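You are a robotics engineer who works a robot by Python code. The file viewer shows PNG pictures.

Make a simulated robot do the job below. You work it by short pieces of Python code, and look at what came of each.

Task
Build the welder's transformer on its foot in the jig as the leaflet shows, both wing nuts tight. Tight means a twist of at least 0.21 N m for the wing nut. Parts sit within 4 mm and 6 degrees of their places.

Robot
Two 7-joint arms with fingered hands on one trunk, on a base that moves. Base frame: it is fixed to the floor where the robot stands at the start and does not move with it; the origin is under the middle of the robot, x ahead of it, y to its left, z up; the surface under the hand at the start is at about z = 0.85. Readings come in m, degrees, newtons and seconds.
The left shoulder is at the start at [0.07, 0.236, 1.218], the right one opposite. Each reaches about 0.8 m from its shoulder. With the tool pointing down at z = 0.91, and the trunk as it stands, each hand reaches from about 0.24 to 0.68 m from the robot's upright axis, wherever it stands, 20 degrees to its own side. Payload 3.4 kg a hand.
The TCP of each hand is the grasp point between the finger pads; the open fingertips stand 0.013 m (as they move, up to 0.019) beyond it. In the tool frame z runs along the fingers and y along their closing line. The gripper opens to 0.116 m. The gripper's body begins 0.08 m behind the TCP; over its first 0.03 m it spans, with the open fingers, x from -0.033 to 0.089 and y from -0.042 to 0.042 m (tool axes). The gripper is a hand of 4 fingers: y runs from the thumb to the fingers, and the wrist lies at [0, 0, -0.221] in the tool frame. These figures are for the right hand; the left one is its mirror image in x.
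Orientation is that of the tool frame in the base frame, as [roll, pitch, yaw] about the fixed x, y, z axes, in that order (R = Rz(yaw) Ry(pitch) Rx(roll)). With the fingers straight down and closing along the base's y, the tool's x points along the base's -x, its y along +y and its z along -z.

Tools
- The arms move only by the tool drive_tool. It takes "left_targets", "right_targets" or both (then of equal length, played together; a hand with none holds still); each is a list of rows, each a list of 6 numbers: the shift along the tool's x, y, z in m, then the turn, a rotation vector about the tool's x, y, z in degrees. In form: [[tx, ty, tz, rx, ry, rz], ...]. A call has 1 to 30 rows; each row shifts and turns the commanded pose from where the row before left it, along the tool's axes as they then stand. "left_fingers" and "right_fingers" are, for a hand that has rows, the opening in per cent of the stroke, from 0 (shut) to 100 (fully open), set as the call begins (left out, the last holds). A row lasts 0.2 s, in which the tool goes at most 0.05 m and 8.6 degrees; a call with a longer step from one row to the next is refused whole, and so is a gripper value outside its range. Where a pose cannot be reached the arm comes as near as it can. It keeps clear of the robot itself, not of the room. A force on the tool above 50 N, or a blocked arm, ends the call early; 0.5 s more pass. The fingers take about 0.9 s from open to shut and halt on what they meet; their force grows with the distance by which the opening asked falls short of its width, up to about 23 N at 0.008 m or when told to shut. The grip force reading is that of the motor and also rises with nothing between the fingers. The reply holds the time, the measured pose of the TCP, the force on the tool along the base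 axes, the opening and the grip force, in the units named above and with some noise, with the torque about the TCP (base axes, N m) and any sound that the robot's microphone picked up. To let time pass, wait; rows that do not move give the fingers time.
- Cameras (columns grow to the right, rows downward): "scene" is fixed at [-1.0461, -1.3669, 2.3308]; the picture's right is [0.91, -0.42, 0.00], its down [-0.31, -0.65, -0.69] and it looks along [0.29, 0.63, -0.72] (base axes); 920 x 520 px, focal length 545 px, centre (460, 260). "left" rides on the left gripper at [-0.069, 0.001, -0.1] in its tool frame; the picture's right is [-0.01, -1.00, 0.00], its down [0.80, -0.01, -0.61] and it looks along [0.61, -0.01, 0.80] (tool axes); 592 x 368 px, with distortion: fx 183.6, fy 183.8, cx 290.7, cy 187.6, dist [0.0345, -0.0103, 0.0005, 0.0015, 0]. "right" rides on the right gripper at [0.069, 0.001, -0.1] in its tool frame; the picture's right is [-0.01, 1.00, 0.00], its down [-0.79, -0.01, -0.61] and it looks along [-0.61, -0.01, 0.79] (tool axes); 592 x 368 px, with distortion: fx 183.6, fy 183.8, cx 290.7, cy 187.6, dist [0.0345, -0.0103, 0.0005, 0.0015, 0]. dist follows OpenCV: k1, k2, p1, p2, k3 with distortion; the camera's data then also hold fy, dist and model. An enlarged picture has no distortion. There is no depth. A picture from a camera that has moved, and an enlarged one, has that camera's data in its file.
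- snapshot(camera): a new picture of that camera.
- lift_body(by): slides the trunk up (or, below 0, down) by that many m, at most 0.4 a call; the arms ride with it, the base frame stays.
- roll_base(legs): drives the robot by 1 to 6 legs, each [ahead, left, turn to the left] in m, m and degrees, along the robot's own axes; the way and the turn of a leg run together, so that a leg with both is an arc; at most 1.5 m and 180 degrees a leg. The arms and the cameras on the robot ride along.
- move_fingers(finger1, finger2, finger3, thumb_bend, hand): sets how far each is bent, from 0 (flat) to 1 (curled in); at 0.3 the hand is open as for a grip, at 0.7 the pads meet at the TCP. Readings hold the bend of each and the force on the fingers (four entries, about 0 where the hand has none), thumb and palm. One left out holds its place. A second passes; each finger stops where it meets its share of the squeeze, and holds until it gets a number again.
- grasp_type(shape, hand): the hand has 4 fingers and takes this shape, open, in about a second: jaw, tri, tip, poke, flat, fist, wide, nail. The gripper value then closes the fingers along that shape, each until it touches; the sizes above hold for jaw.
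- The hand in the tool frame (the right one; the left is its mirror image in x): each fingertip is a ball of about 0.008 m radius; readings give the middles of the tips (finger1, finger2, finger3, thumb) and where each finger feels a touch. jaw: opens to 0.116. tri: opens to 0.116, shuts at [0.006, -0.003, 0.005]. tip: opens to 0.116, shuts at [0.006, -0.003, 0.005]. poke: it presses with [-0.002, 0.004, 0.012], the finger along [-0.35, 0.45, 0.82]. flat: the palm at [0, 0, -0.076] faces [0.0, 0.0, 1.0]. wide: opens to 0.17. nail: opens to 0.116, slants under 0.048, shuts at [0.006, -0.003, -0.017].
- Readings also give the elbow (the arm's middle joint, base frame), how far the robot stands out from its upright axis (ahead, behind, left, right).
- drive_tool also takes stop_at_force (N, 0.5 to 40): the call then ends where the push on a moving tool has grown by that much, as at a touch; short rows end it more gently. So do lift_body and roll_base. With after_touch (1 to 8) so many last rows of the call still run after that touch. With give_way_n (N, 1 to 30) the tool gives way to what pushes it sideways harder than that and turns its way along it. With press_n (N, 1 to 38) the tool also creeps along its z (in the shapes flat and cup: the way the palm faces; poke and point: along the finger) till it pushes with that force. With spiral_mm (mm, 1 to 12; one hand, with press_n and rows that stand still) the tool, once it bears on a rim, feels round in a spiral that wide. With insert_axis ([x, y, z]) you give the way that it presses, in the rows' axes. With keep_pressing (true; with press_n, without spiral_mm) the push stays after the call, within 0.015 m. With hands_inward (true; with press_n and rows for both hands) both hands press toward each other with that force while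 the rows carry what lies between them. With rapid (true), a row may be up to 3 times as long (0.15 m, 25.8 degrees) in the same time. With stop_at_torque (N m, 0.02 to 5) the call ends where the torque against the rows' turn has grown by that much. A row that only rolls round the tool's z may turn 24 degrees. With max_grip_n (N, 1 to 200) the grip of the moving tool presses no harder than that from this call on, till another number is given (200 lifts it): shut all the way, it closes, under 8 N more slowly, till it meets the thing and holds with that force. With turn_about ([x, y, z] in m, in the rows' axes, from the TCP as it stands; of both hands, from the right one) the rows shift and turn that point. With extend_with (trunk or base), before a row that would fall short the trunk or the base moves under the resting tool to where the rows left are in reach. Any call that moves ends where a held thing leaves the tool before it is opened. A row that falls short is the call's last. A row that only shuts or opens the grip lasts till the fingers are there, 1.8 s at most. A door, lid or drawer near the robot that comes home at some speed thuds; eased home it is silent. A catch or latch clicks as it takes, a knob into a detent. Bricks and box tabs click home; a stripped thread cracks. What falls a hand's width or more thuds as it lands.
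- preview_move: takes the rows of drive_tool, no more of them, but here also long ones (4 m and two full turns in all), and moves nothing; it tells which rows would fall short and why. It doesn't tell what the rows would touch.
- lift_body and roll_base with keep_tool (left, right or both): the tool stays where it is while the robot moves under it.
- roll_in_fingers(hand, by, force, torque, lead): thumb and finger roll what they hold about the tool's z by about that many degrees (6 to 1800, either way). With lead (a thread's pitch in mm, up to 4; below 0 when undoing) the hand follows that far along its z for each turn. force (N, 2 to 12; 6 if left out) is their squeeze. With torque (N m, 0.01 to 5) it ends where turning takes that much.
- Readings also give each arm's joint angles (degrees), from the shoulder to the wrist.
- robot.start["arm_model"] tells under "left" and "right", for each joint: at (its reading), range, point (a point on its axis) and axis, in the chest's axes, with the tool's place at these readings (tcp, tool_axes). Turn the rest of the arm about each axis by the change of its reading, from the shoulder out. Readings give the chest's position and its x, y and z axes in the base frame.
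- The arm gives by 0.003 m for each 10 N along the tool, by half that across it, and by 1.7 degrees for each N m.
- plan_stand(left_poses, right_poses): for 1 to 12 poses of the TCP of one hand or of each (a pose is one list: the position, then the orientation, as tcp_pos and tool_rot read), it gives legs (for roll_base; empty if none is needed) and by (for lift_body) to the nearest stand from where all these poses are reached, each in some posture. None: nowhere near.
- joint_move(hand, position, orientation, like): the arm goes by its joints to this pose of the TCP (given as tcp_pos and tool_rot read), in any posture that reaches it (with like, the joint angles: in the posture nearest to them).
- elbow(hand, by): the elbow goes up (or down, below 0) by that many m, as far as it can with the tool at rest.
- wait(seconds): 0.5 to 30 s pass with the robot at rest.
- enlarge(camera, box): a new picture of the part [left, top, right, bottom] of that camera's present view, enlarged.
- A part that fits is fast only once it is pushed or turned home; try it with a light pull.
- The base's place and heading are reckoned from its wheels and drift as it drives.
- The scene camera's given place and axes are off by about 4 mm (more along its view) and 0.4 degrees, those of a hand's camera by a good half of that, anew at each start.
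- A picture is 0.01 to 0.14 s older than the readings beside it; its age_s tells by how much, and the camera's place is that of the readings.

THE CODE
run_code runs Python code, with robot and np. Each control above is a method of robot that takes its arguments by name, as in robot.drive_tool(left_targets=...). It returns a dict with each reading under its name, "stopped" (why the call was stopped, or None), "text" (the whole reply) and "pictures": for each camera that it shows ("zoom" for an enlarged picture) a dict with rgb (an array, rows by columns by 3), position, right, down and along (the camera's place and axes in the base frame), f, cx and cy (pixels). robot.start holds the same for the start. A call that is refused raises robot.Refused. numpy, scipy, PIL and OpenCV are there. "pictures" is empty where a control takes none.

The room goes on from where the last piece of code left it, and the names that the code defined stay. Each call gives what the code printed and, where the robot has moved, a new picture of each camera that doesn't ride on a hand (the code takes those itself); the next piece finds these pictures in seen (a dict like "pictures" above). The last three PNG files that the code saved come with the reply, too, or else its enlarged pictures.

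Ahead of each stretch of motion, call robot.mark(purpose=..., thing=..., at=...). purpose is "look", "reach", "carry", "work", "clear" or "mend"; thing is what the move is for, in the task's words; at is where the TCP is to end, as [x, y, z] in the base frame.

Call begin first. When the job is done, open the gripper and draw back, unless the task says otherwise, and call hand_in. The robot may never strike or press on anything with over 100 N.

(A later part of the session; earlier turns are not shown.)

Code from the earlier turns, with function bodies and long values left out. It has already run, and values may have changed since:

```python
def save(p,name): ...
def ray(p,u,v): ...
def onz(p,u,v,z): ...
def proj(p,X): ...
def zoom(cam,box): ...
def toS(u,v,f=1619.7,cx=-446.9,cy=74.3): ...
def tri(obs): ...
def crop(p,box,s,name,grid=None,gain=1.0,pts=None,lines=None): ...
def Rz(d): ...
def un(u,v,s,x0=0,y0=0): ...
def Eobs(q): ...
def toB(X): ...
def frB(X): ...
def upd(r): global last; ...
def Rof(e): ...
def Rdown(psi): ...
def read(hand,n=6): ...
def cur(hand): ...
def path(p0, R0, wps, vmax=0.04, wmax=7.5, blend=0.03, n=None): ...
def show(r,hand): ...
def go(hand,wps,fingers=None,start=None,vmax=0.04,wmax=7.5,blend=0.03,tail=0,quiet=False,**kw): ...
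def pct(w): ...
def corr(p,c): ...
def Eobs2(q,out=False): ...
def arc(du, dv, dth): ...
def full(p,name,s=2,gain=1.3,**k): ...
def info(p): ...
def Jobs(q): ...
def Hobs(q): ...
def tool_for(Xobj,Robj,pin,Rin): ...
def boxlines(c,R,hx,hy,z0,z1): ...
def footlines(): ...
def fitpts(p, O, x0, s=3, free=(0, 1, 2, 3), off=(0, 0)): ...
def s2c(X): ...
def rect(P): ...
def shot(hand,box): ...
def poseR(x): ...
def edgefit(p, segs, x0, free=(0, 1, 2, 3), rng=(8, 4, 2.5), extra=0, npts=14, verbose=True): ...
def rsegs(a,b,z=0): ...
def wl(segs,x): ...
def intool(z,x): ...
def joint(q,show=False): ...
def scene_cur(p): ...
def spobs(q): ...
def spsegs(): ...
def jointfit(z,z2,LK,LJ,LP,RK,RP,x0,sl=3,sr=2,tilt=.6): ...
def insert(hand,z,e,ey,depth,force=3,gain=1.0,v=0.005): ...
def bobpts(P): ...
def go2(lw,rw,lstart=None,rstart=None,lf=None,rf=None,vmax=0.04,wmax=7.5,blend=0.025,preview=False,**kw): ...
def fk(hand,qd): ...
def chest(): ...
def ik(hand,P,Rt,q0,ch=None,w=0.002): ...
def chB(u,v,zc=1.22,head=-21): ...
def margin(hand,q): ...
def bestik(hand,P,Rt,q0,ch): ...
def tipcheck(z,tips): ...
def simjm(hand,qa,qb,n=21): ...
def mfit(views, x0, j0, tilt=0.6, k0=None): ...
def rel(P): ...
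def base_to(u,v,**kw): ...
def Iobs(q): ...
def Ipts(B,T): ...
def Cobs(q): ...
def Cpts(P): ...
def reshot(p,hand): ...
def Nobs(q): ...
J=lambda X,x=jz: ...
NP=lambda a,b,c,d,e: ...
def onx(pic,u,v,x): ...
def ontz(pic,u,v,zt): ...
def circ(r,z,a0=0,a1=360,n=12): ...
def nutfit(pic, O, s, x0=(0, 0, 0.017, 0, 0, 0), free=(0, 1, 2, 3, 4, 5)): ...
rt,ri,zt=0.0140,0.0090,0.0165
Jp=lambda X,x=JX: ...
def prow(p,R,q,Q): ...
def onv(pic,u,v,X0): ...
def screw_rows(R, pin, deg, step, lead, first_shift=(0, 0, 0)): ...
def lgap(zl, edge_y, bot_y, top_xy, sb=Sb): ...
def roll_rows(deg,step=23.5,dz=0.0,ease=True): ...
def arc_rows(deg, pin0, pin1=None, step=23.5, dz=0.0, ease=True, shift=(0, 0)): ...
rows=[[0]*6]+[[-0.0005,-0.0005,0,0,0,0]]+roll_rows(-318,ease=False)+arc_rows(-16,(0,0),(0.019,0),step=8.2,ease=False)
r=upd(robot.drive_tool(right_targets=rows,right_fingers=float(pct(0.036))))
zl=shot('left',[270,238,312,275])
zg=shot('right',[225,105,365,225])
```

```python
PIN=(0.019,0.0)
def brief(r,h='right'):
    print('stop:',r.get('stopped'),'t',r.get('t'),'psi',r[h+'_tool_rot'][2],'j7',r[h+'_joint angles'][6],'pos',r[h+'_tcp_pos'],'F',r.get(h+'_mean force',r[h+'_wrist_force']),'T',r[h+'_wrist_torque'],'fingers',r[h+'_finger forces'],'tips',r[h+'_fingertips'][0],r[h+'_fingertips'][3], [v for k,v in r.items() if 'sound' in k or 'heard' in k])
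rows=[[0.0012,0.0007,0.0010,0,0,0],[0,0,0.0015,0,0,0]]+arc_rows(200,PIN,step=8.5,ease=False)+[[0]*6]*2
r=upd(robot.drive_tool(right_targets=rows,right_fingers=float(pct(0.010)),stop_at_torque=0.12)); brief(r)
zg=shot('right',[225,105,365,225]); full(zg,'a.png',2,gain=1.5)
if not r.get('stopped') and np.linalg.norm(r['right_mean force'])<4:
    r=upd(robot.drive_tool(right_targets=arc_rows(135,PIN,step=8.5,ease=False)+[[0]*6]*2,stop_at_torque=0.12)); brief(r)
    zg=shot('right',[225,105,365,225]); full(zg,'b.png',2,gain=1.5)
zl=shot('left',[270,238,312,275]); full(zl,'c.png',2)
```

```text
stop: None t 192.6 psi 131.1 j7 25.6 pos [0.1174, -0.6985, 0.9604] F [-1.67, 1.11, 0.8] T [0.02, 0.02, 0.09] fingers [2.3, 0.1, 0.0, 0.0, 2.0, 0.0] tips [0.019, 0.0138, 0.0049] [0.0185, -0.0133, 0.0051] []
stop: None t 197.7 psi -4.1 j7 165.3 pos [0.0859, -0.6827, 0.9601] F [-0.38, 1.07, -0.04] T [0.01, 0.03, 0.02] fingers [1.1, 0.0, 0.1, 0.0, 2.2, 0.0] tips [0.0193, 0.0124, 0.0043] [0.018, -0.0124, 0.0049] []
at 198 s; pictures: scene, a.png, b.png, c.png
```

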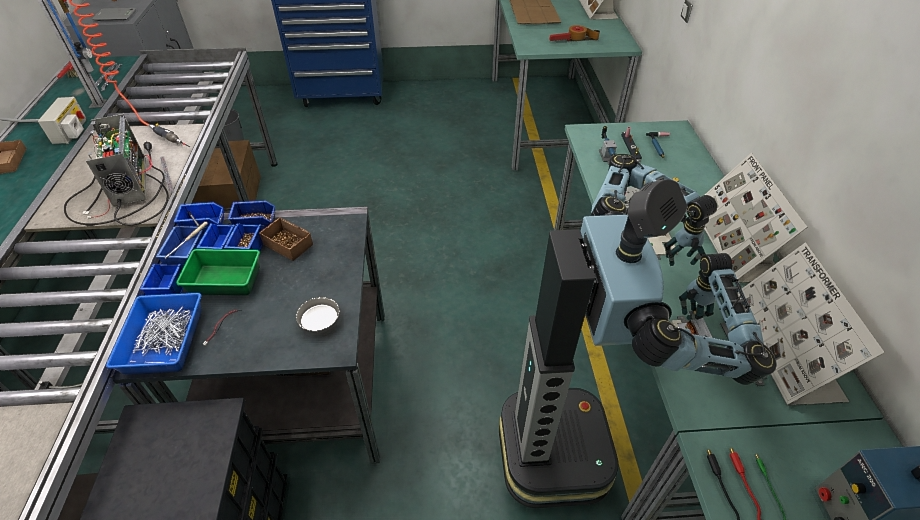

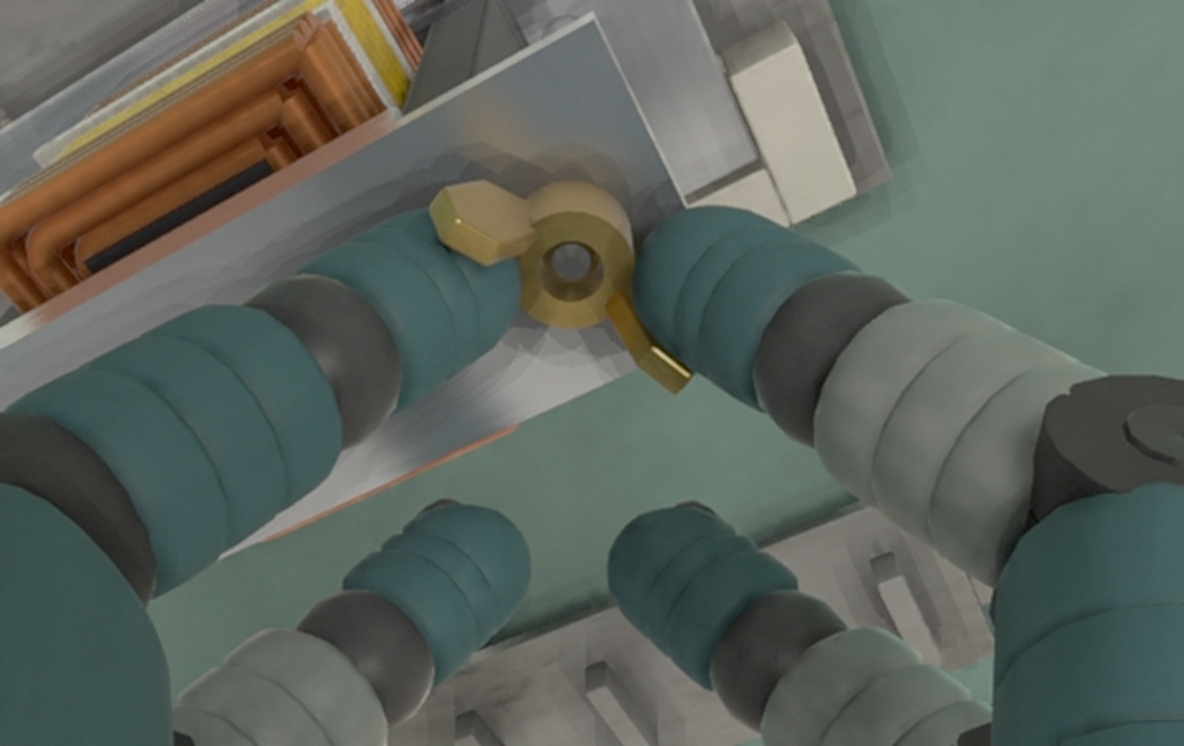

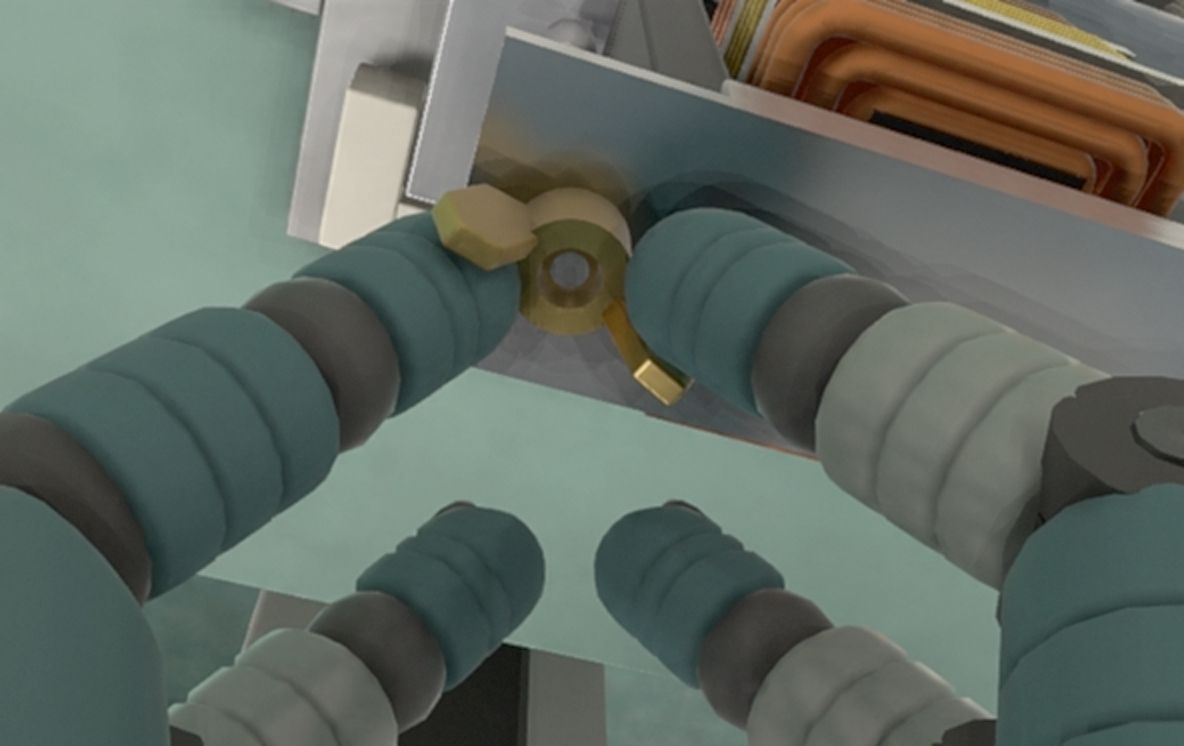

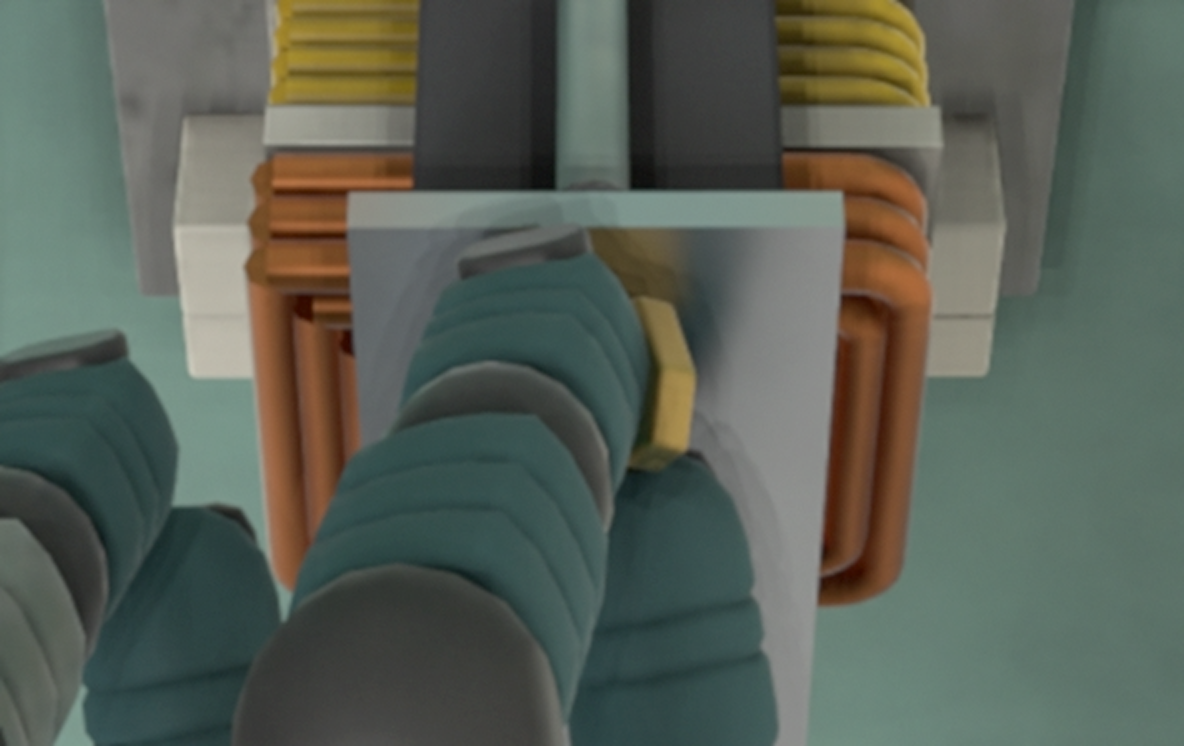

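```python
def rewind(deg,pin=PIN,adj=(0,0)):
    rows=[[0]*6]+arc_rows(-16,pin,(0,0),step=8.2,ease=False)+roll_rows(-(deg-32),ease=False)+arc_rows(-16,(0,0),(pin[0]-adj[0],pin[1]-adj[1]),step=8.2,ease=False)
    return upd(robot.drive_tool(right_targets=rows,right_fingers=float(pct(0.037))))
r=rewind(190); brief(r)
zg=shot('right',[225,105,365,225]); full(zg,'a.png',3,gain=1.5)
zl=shot('left',[270,238,312,275]); full(zl,'c.png',2)
```

```text
stop: None t 201.6 psi -173.9 j7 -29.0 pos [0.1242, -0.6818, 0.9595] F [0.3, 0.1, 0.1] T [-0.01, 0.01, 0.01] fingers [0.0, 0.0, 0.0, 0.0, 0.0, 0.0] tips [0.0195, 0.026, 0.0037] [0.0179, -0.026, 0.0049] []
at 202 s; pictures: scene, a.png, c.png
```

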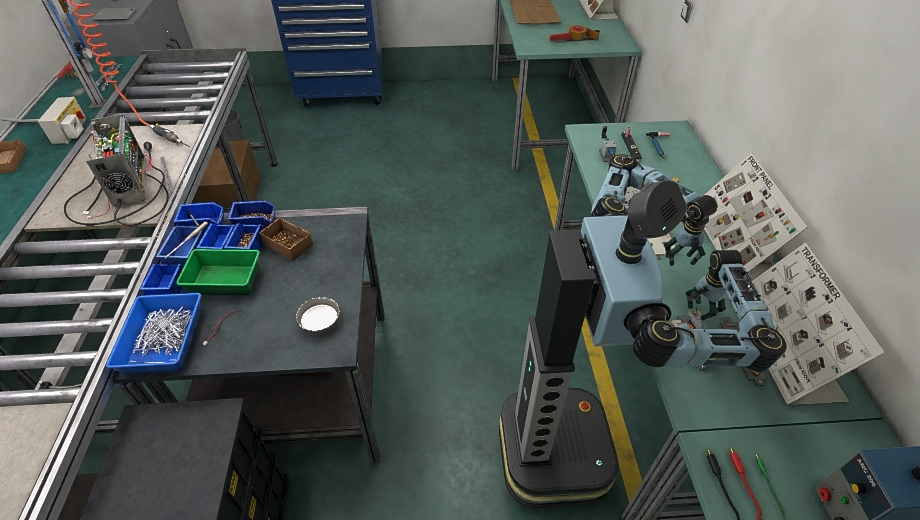

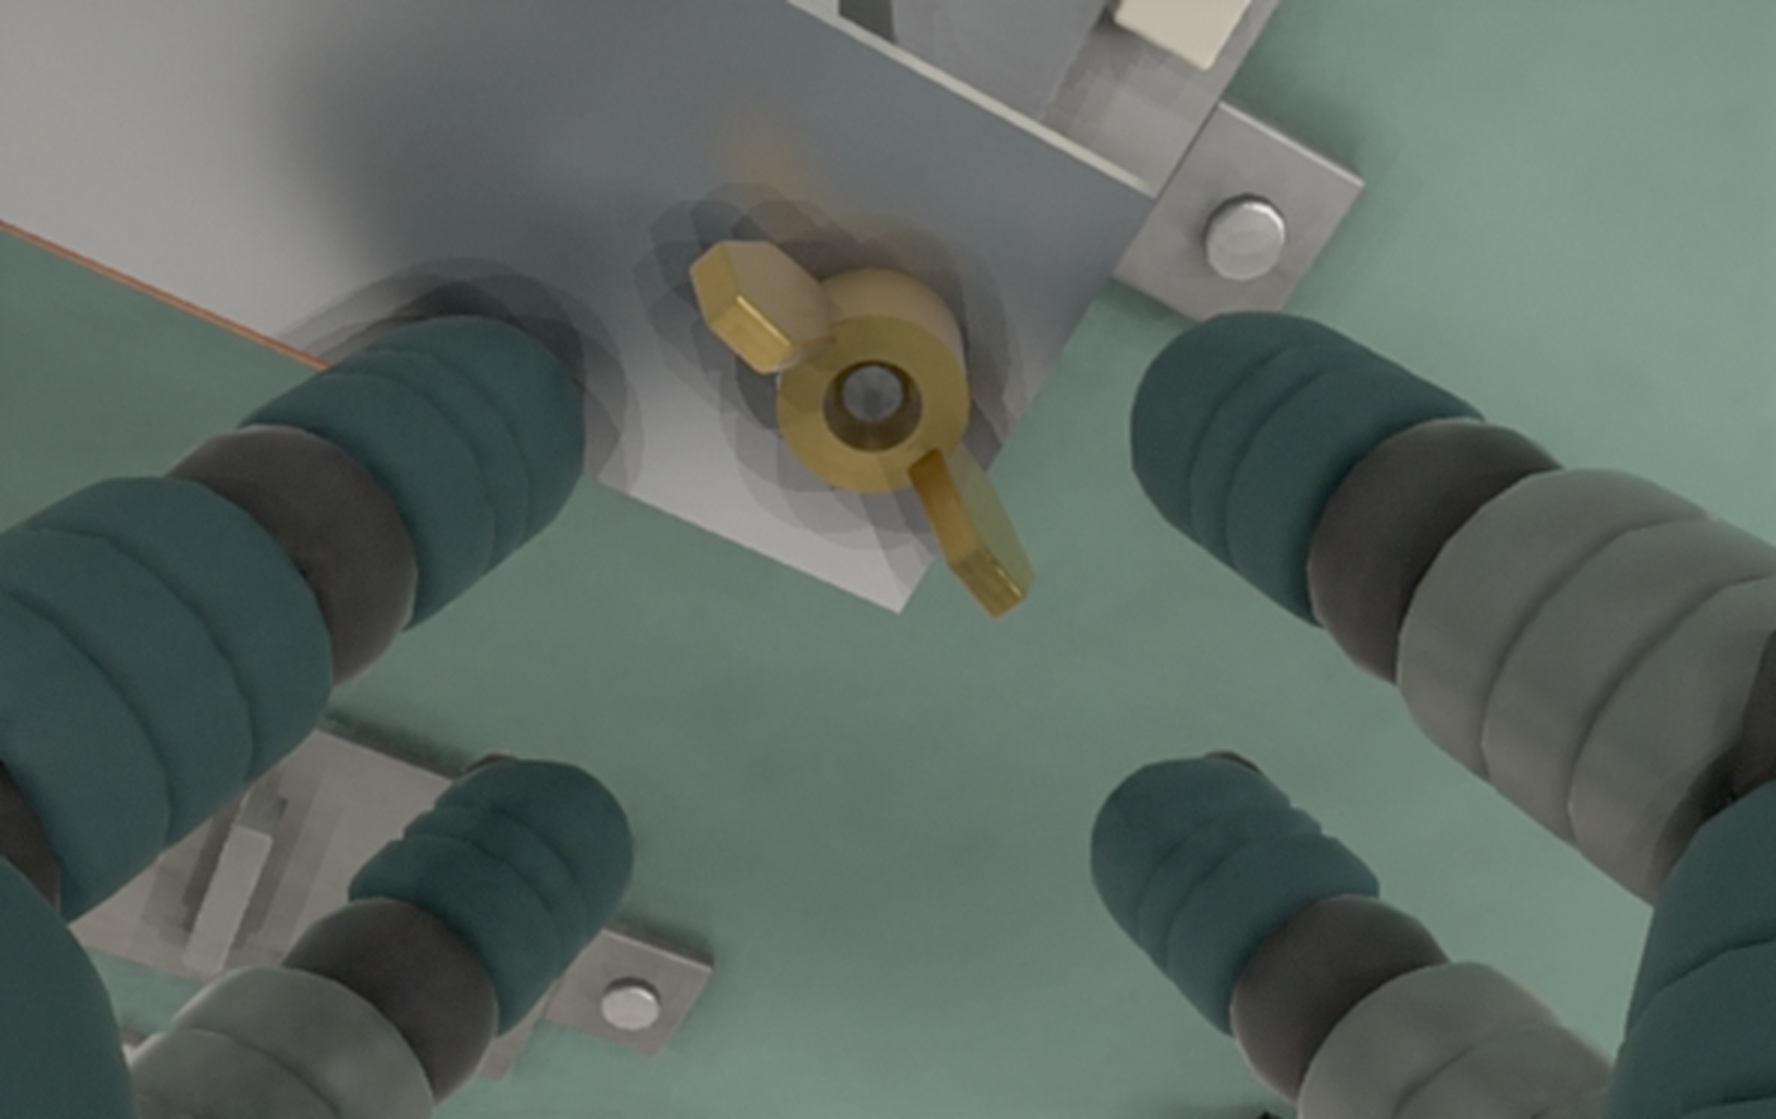

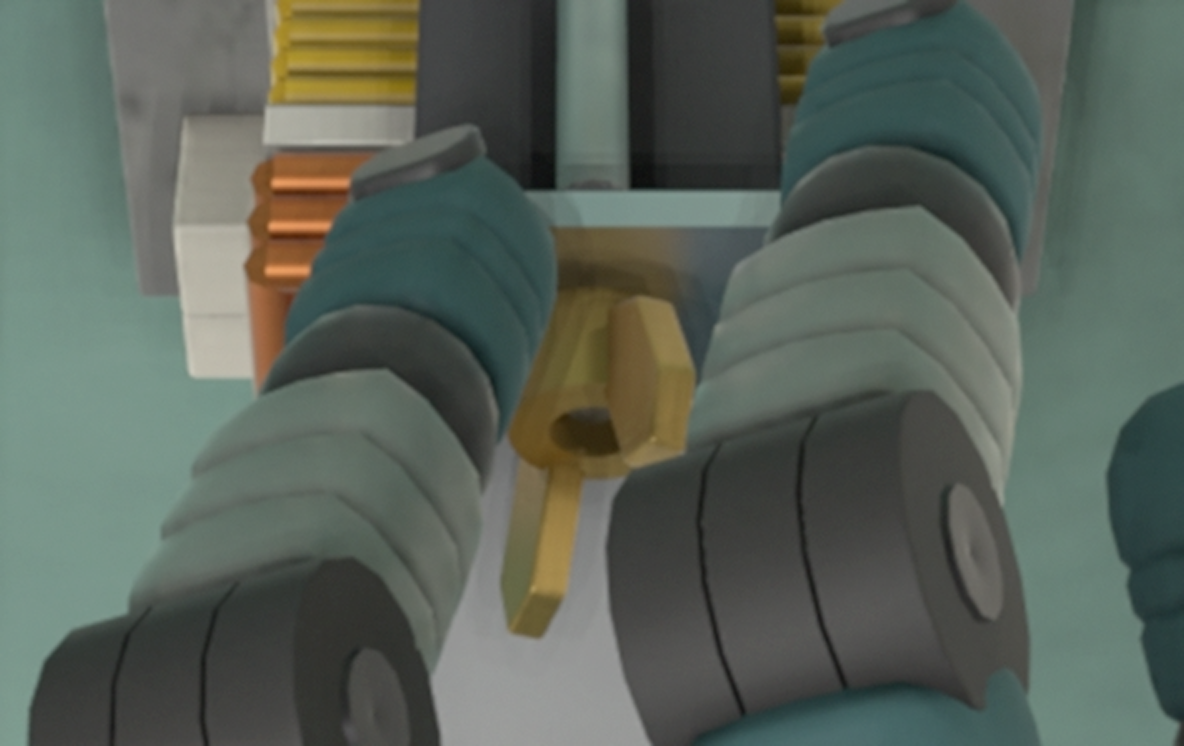

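```python
x=nutfit(zg,[((0,0,.008),873,405),((rt,0,zt),722,313),((ri,0,zt),777,361),((-ri,0,zt),968,562),((-rt,0,zt),1006,606)],3,x0=(0.019,0,0.016,0,0,-43),free=(0,1,2,5))
rows=[[0.0005,0.0009,0,0,0,0],[0]*6]+arc_rows(192,PIN,step=8.5,ease=False)+[[0]*6]*2
r=upd(robot.drive_tool(right_targets=rows,right_fingers=float(pct(0.010)),stop_at_torque=0.12)); brief(r)
zg=shot('right',[225,105,365,225]); full(zg,'a.png',2,gain=1.5)
```

```text
nut bottom in tool mm [20.11  1.03 14.5 ] rot [  0.     0.   -40.98] rms 1.14
stop: None t 207.2 psi -6.3 j7 168.0 pos [0.0858, -0.6822, 0.9605] F [1.01, 0.65, 0.75] T [-0.01, -0.03, 0.04] fingers [2.6, 0.0, 0.0, 0.0, 2.4, 0.0] tips [0.0193, 0.0128, 0.0047] [0.0191, -0.0129, 0.0045] []
at 207 s; pictures: scene, a.png
```

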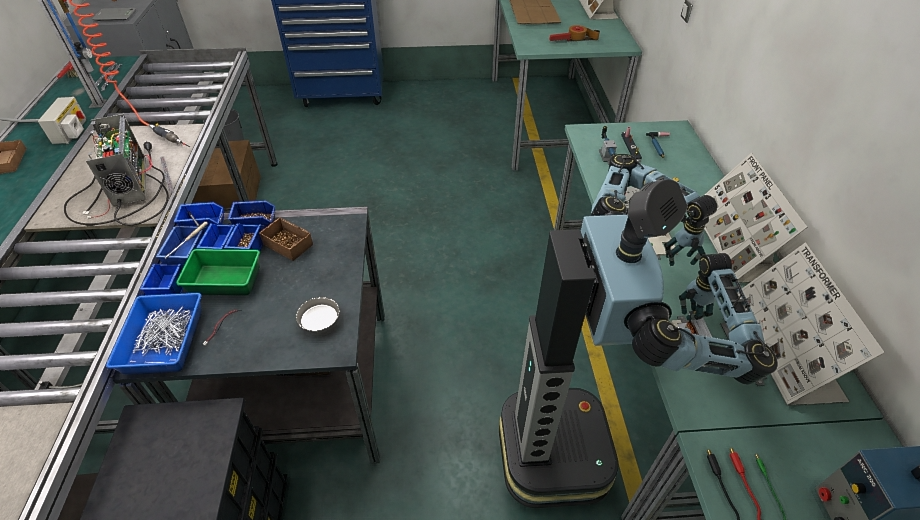

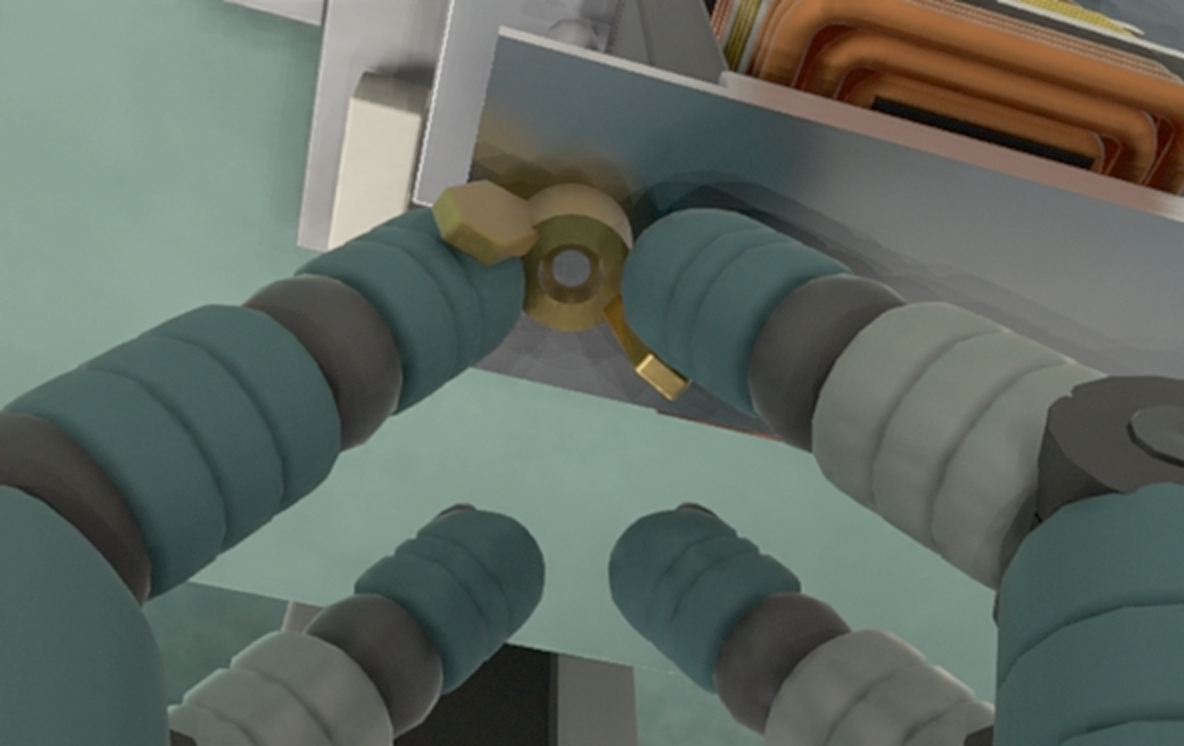

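```python
r=rewind(190,adj=(0.0003,0.0007)); brief(r)
zg=shot('right',[225,105,365,225]); full(zg,'a.png',3,gain=1.5)
zl=shot('left',[265,238,317,295]); full(zl,'c.png',3)
```

```text
stop: None t 211.0 psi -176.0 j7 -26.5 pos [0.122, -0.6826, 0.9601] F [-0.3, -0.1, -0.1] T [-0.02, 0.0, -0.01] fingers [0.0, 0.0, 0.0, 0.0, 0.1, 0.0] tips [0.0191, 0.0269, 0.0039] [0.0186, -0.0266, 0.0052] []
at 211 s; pictures: scene, a.png, c.png
```

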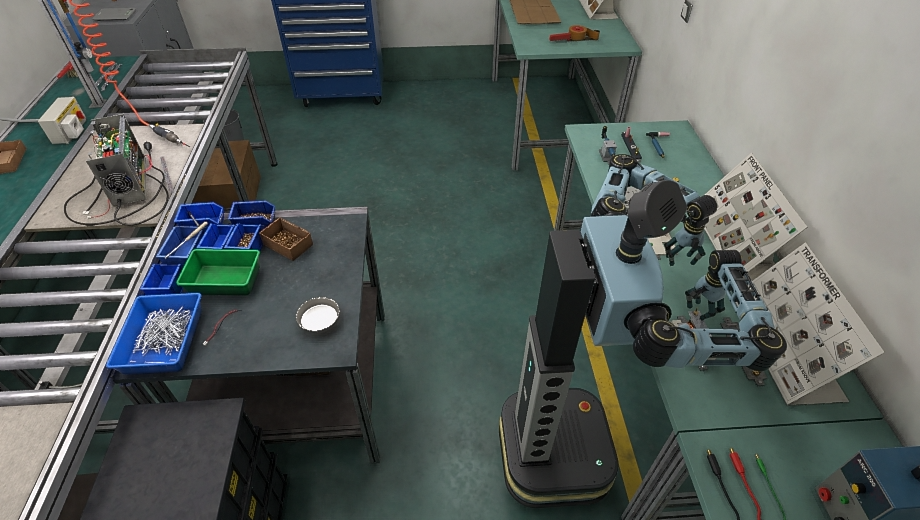

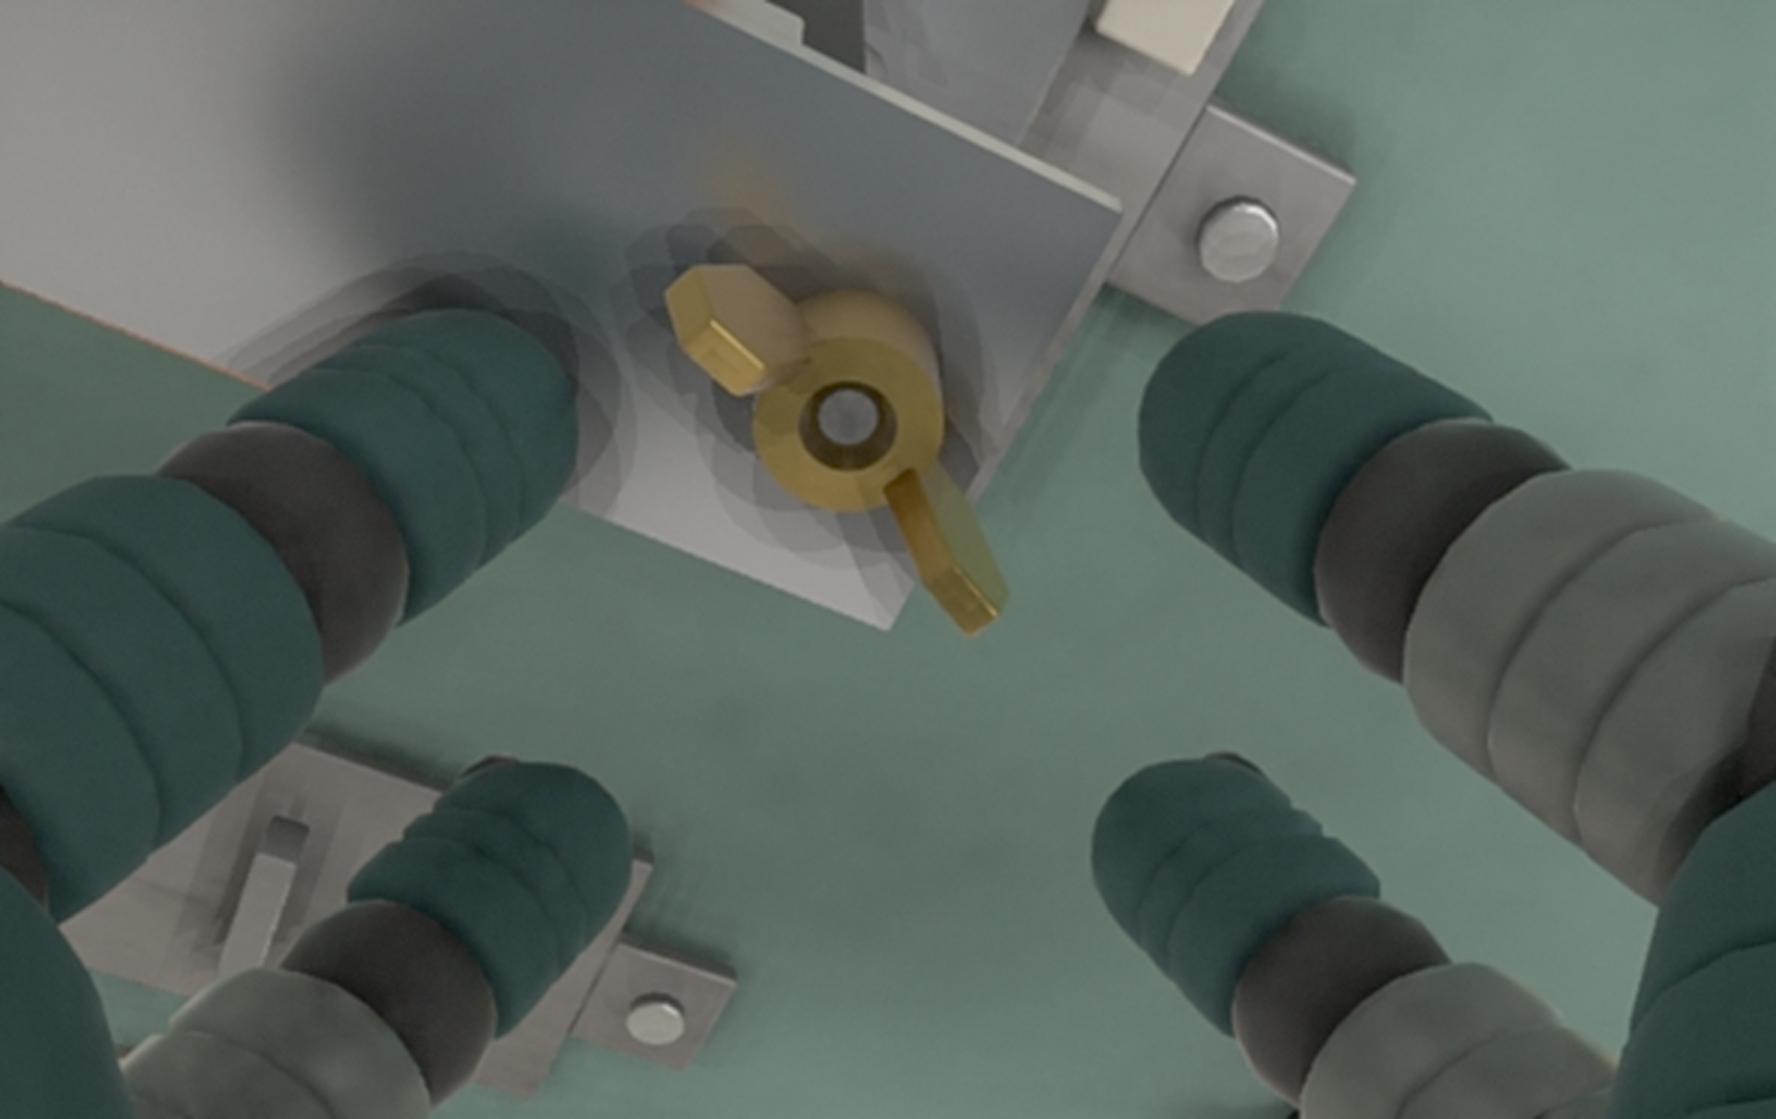

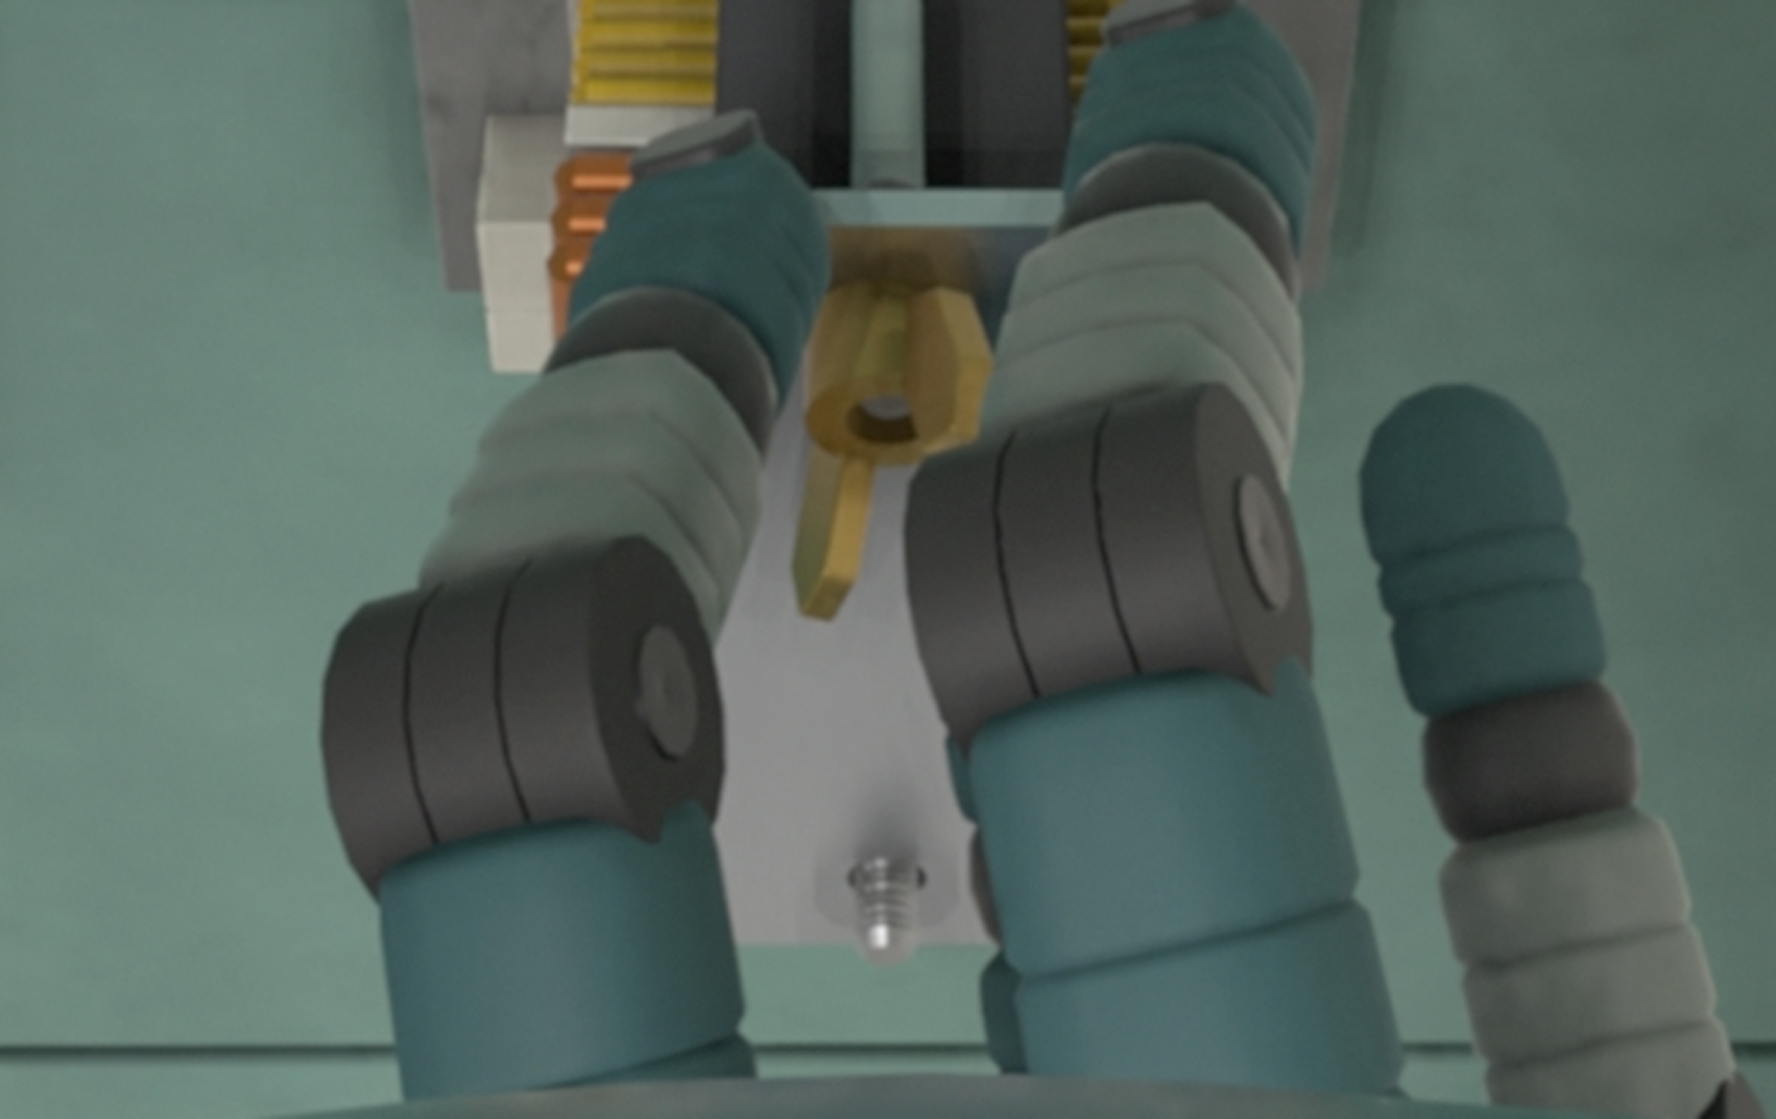

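```python
x=nutfit(zg,[((0,0,.008),849,425),((rt,0,zt),697,333),((ri,0,zt),752,381),((-ri,0,zt),944,580),((-rt,0,zt),982,624)],3,x0=(0.019,0,0.016,0,0,-43),free=(0,1,2,5))
zl0=zl
rows=[[-0.0005,-0.0004,0,0,0,0],[0]*6]+arc_rows(168,PIN,step=6,ease=False)
r=upd(robot.drive_tool(right_targets=rows,right_fingers=float(pct(0.008)),max_grip_n=20,stop_at_torque=0.12)); brief(r); print(r['text'])
zg=shot('right',[225,105,365,225]); full(zg,'a.png',3,gain=1.5)
zl=shot('left',[265,238,317,295]); full(zl,'c.png',3)
```

```text
nut bottom in tool mm [18.97 -0.55 14.08] rot [  0.     0.   -40.81] rms 1.09
stop: None t 218.1 psi 15.8 j7 145.5 pos [0.0866, -0.689, 0.9592] F [2.3, 0.4, 0.5] T [-0.01, -0.05, -0.01] fingers [2.5, 0.0, 0.0, 0.1, 0.7, 0.0] tips [0.0188, 0.011, 0.004] [0.018, -0.012, 0.0052] []
t: 218.1
left_tcp_pos: [0.1716, -0.5098, 1.0102]
left_tool_rot: [-179.7, 0.0, -111.8]
left_wrist_force: [0.0, 0.0, 0.6]
left_wrist_torque: [0.02, -0.01, -0.05]
left_grip_width: 0.0557
left_grip_force: 0.1
left_shape: jaw
left_bend: [0.51, 0.51, 0.51, 0.5]
left_finger forces: [0.0, 0.1, 0.1, 0.1, 0.0, 0.1]
left_fingertips: [[-0.0194, 0.0352, 0.0048], [0.0189, 0.0353, 0.0046], [0.0186, -0.0356, 0.0052], [-0.0184, -0.0364, 0.0045]]
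left_joint angles: [76.0, 70.0, -72.1, 131.7, -90.8, 96.6, 60.5]
left_elbow: [0.0977, -0.2146, 1.198]
right_tcp_pos: [0.0866, -0.689, 0.9592]
right_tool_rot: [180.0, 0.0, 15.8]
right_wrist_force: [2.3, 0.4, 0.5]
right_wrist_torque: [-0.01, -0.05, -0.01]
right_grip_width: 0.0075
right_grip_force: 0.5
right_shape: jaw
right_bend: [0.68, 0.68, 0.68, 0.68]
right_finger forces: [2.5, 0.0, 0.0, 0.1, 0.7, 0.0]
right_fingertips: [[0.0188, 0.011, 0.004], [-0.0194, 0.011, 0.0034], [-0.0187, -0.011, 0.0037], [0.018, -0.012, 0.0052]]
right_touch: [[0.0157, 0.0102, 0.0046], -, -, [0.0207, -0.0093, 0.0051]]
right_joint angles: [73.0, 12.2, -81.9, 107.4, 75.2, -98.8, 145.5]
right_elbow: [-0.0377, -0.9652, 1.1423]
right joints allow a turn about the tool's z of: [30.0, -320.0]
trunk travel left (down, up): [-0.723, 0.217]
robot x, y, heading: [-0.2513, -0.5961, -21.6]
stands out: [0.431, 0.263, 0.552, 0.32]
chest position: [-0.2489, -0.5974, 1.2183]
chest axes: [[0.9311, -0.3647, -0.0028], [0.3647, 0.9311, -0.0014], [0.0031, 0.0003, 1.0]]
at 218 s; pictures: scene, a.png, c.png
```

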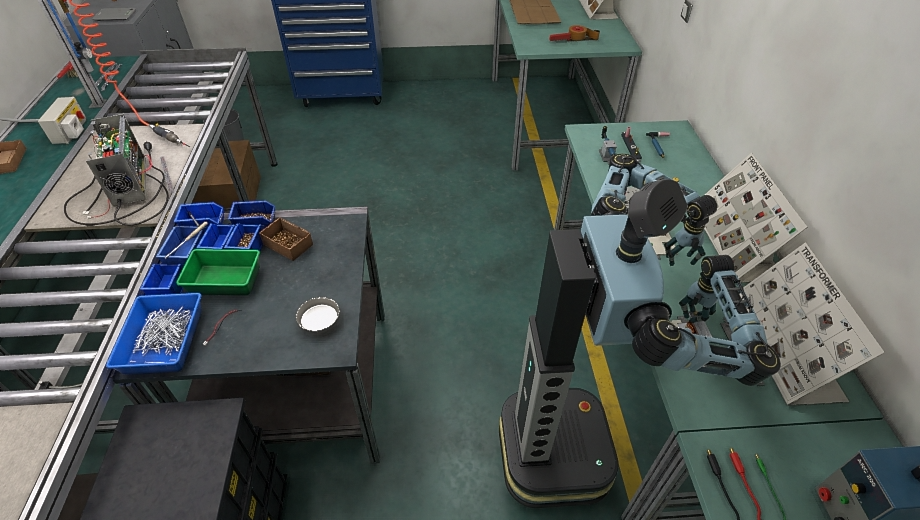

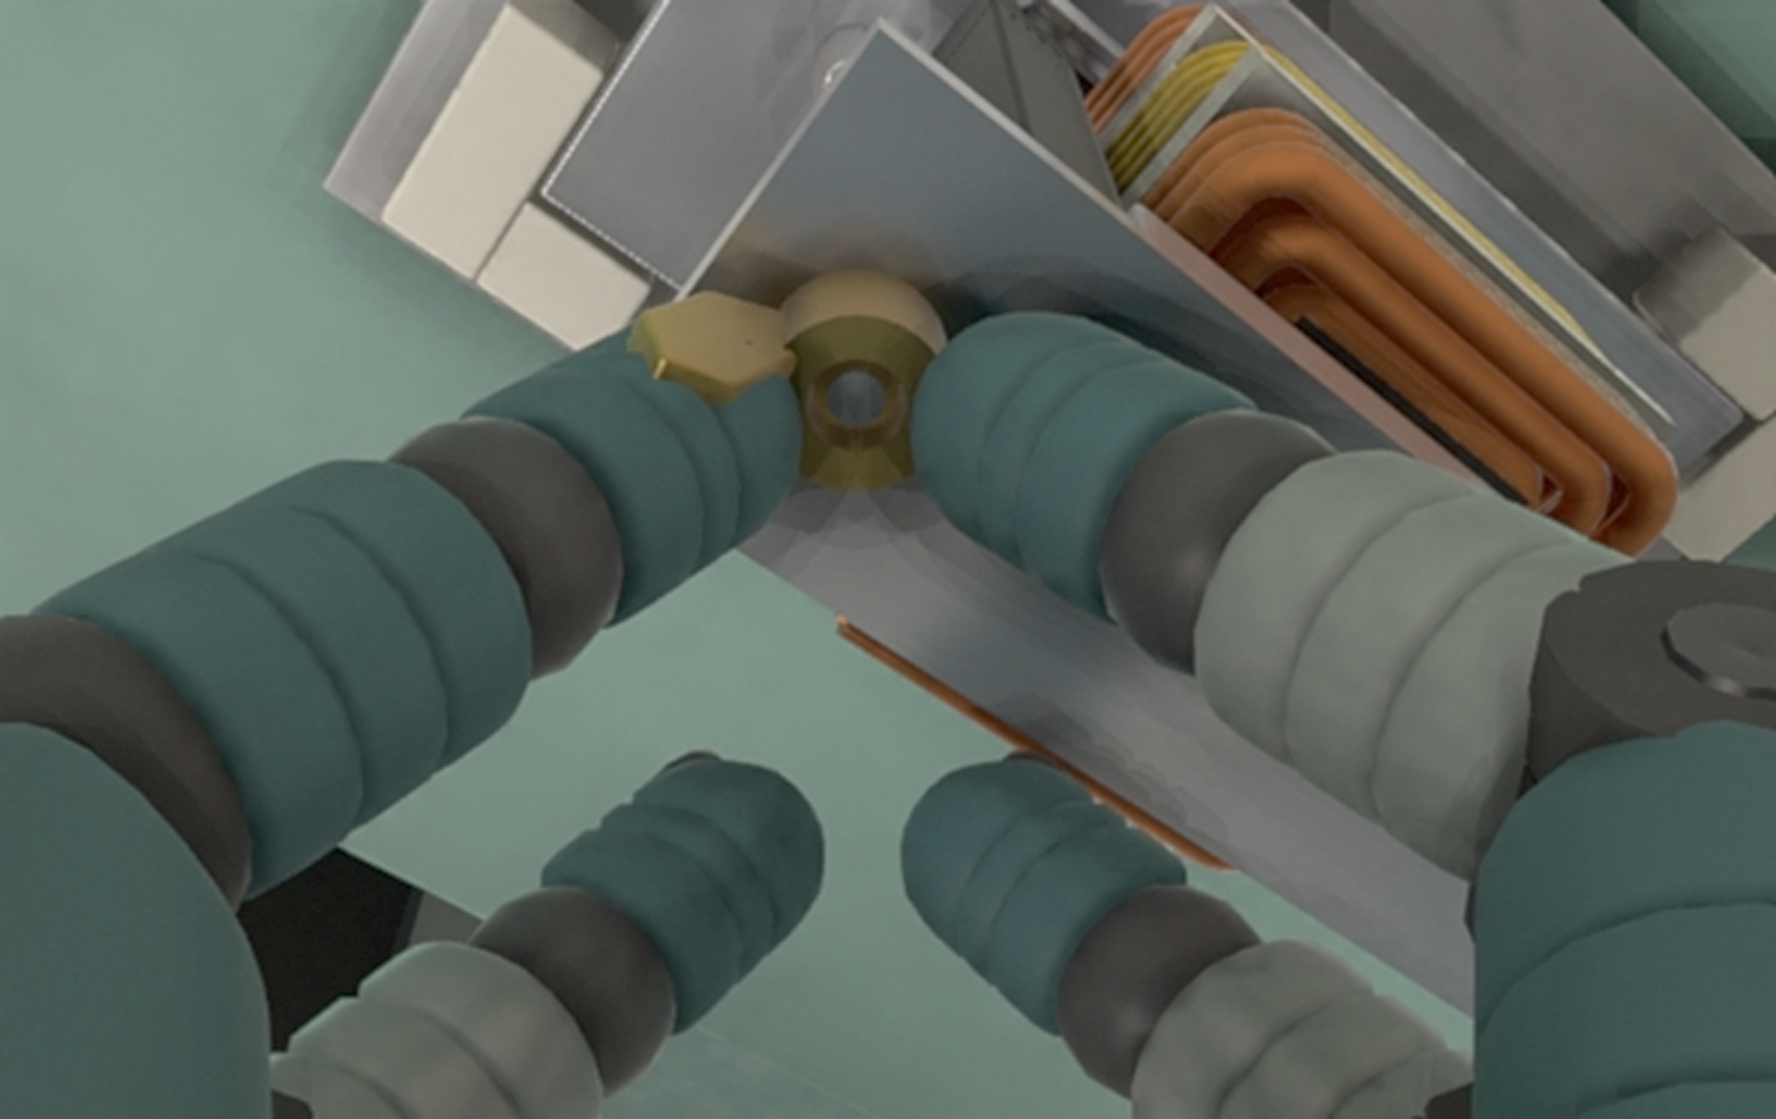

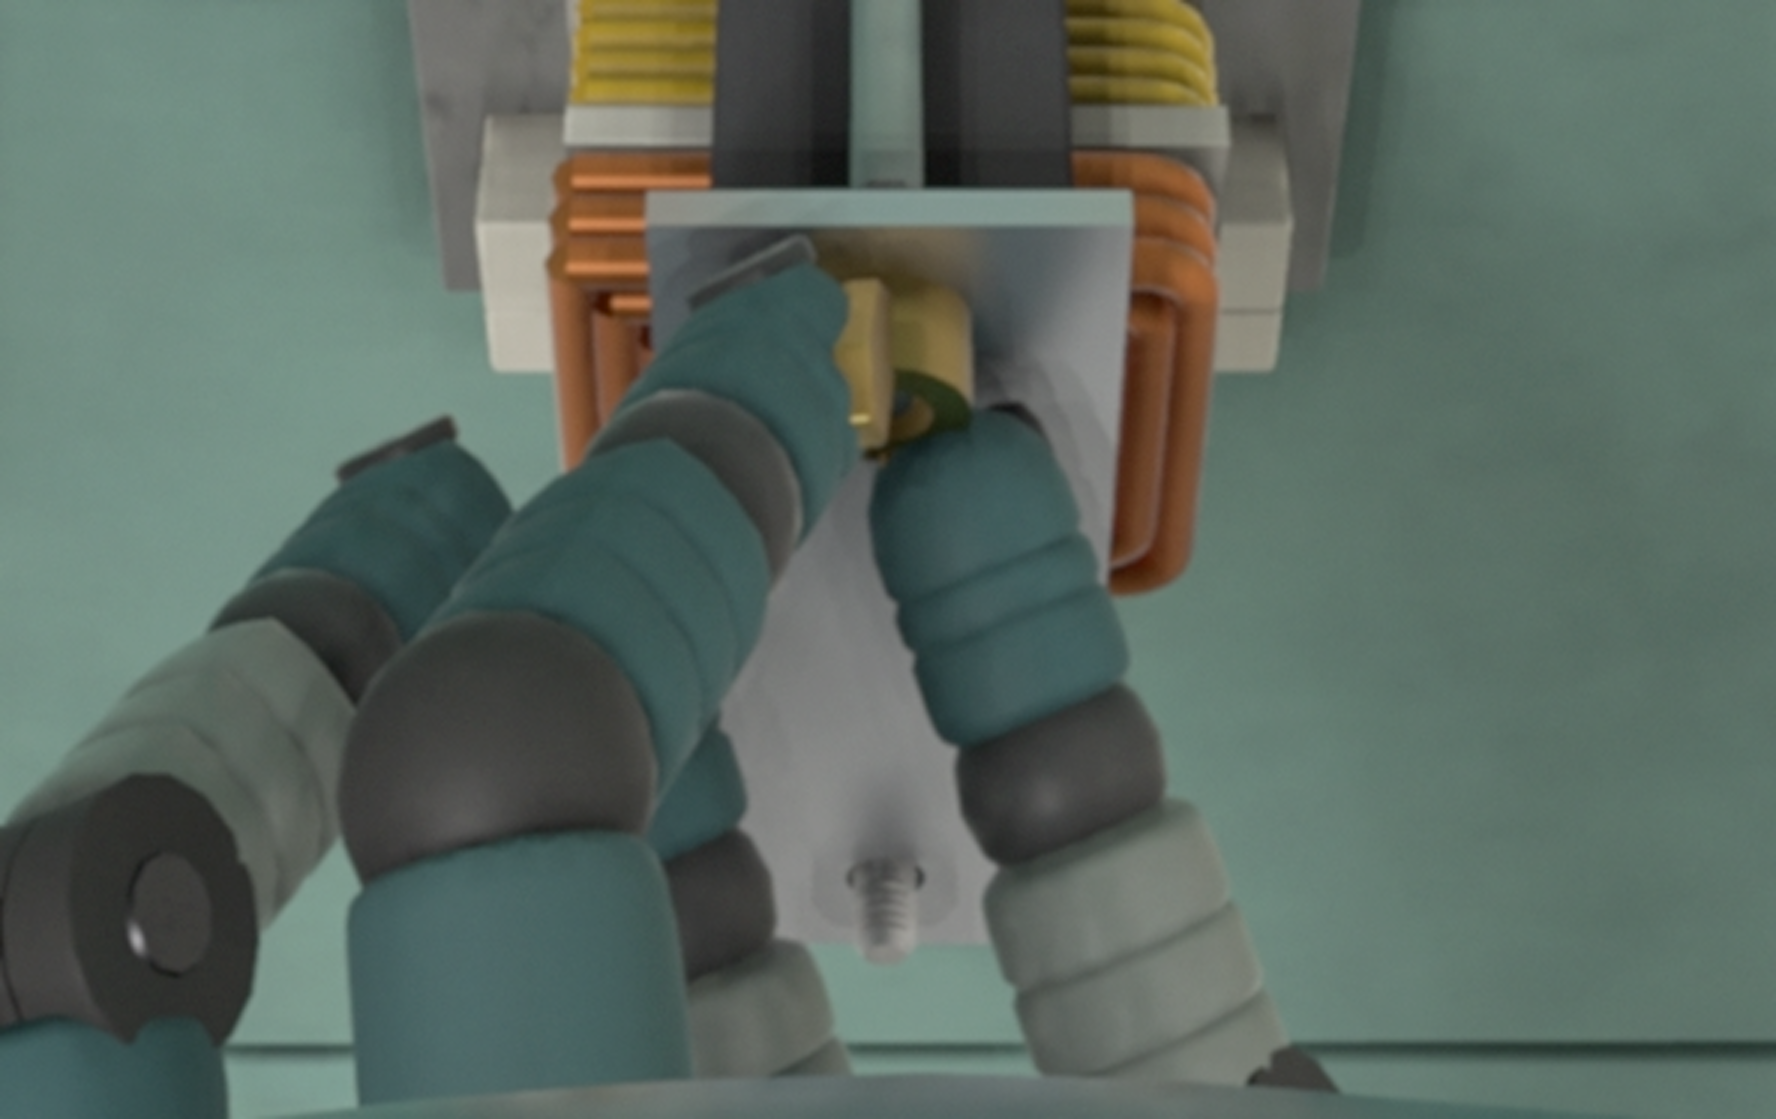

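```python
r=rewind(196,adj=(0.0002,0.0004)); brief(r)
zg=shot('right',[225,105,365,225]); full(zg,'a.png',3,gain=1.5)
zl=shot('left',[280,245,305,270]); full(zl,'c.png',2)
zz=shot('right',[275,130,315,165]); full(zz,'b.png',2,gain=1.6)
```

```text
stop: None t 221.8 psi -148.1 j7 -53.1 pos [0.1194, -0.673, 0.9603] F [0.4, 0.3, -0.2] T [-0.01, -0.01, 0.01] fingers [0.1, 0.1, 0.0, 0.0, 0.1, 0.1] tips [0.0192, 0.0274, 0.0048] [0.0176, -0.0263, 0.0048] []
at 222 s; pictures: scene, a.png, c.png, b.png
```

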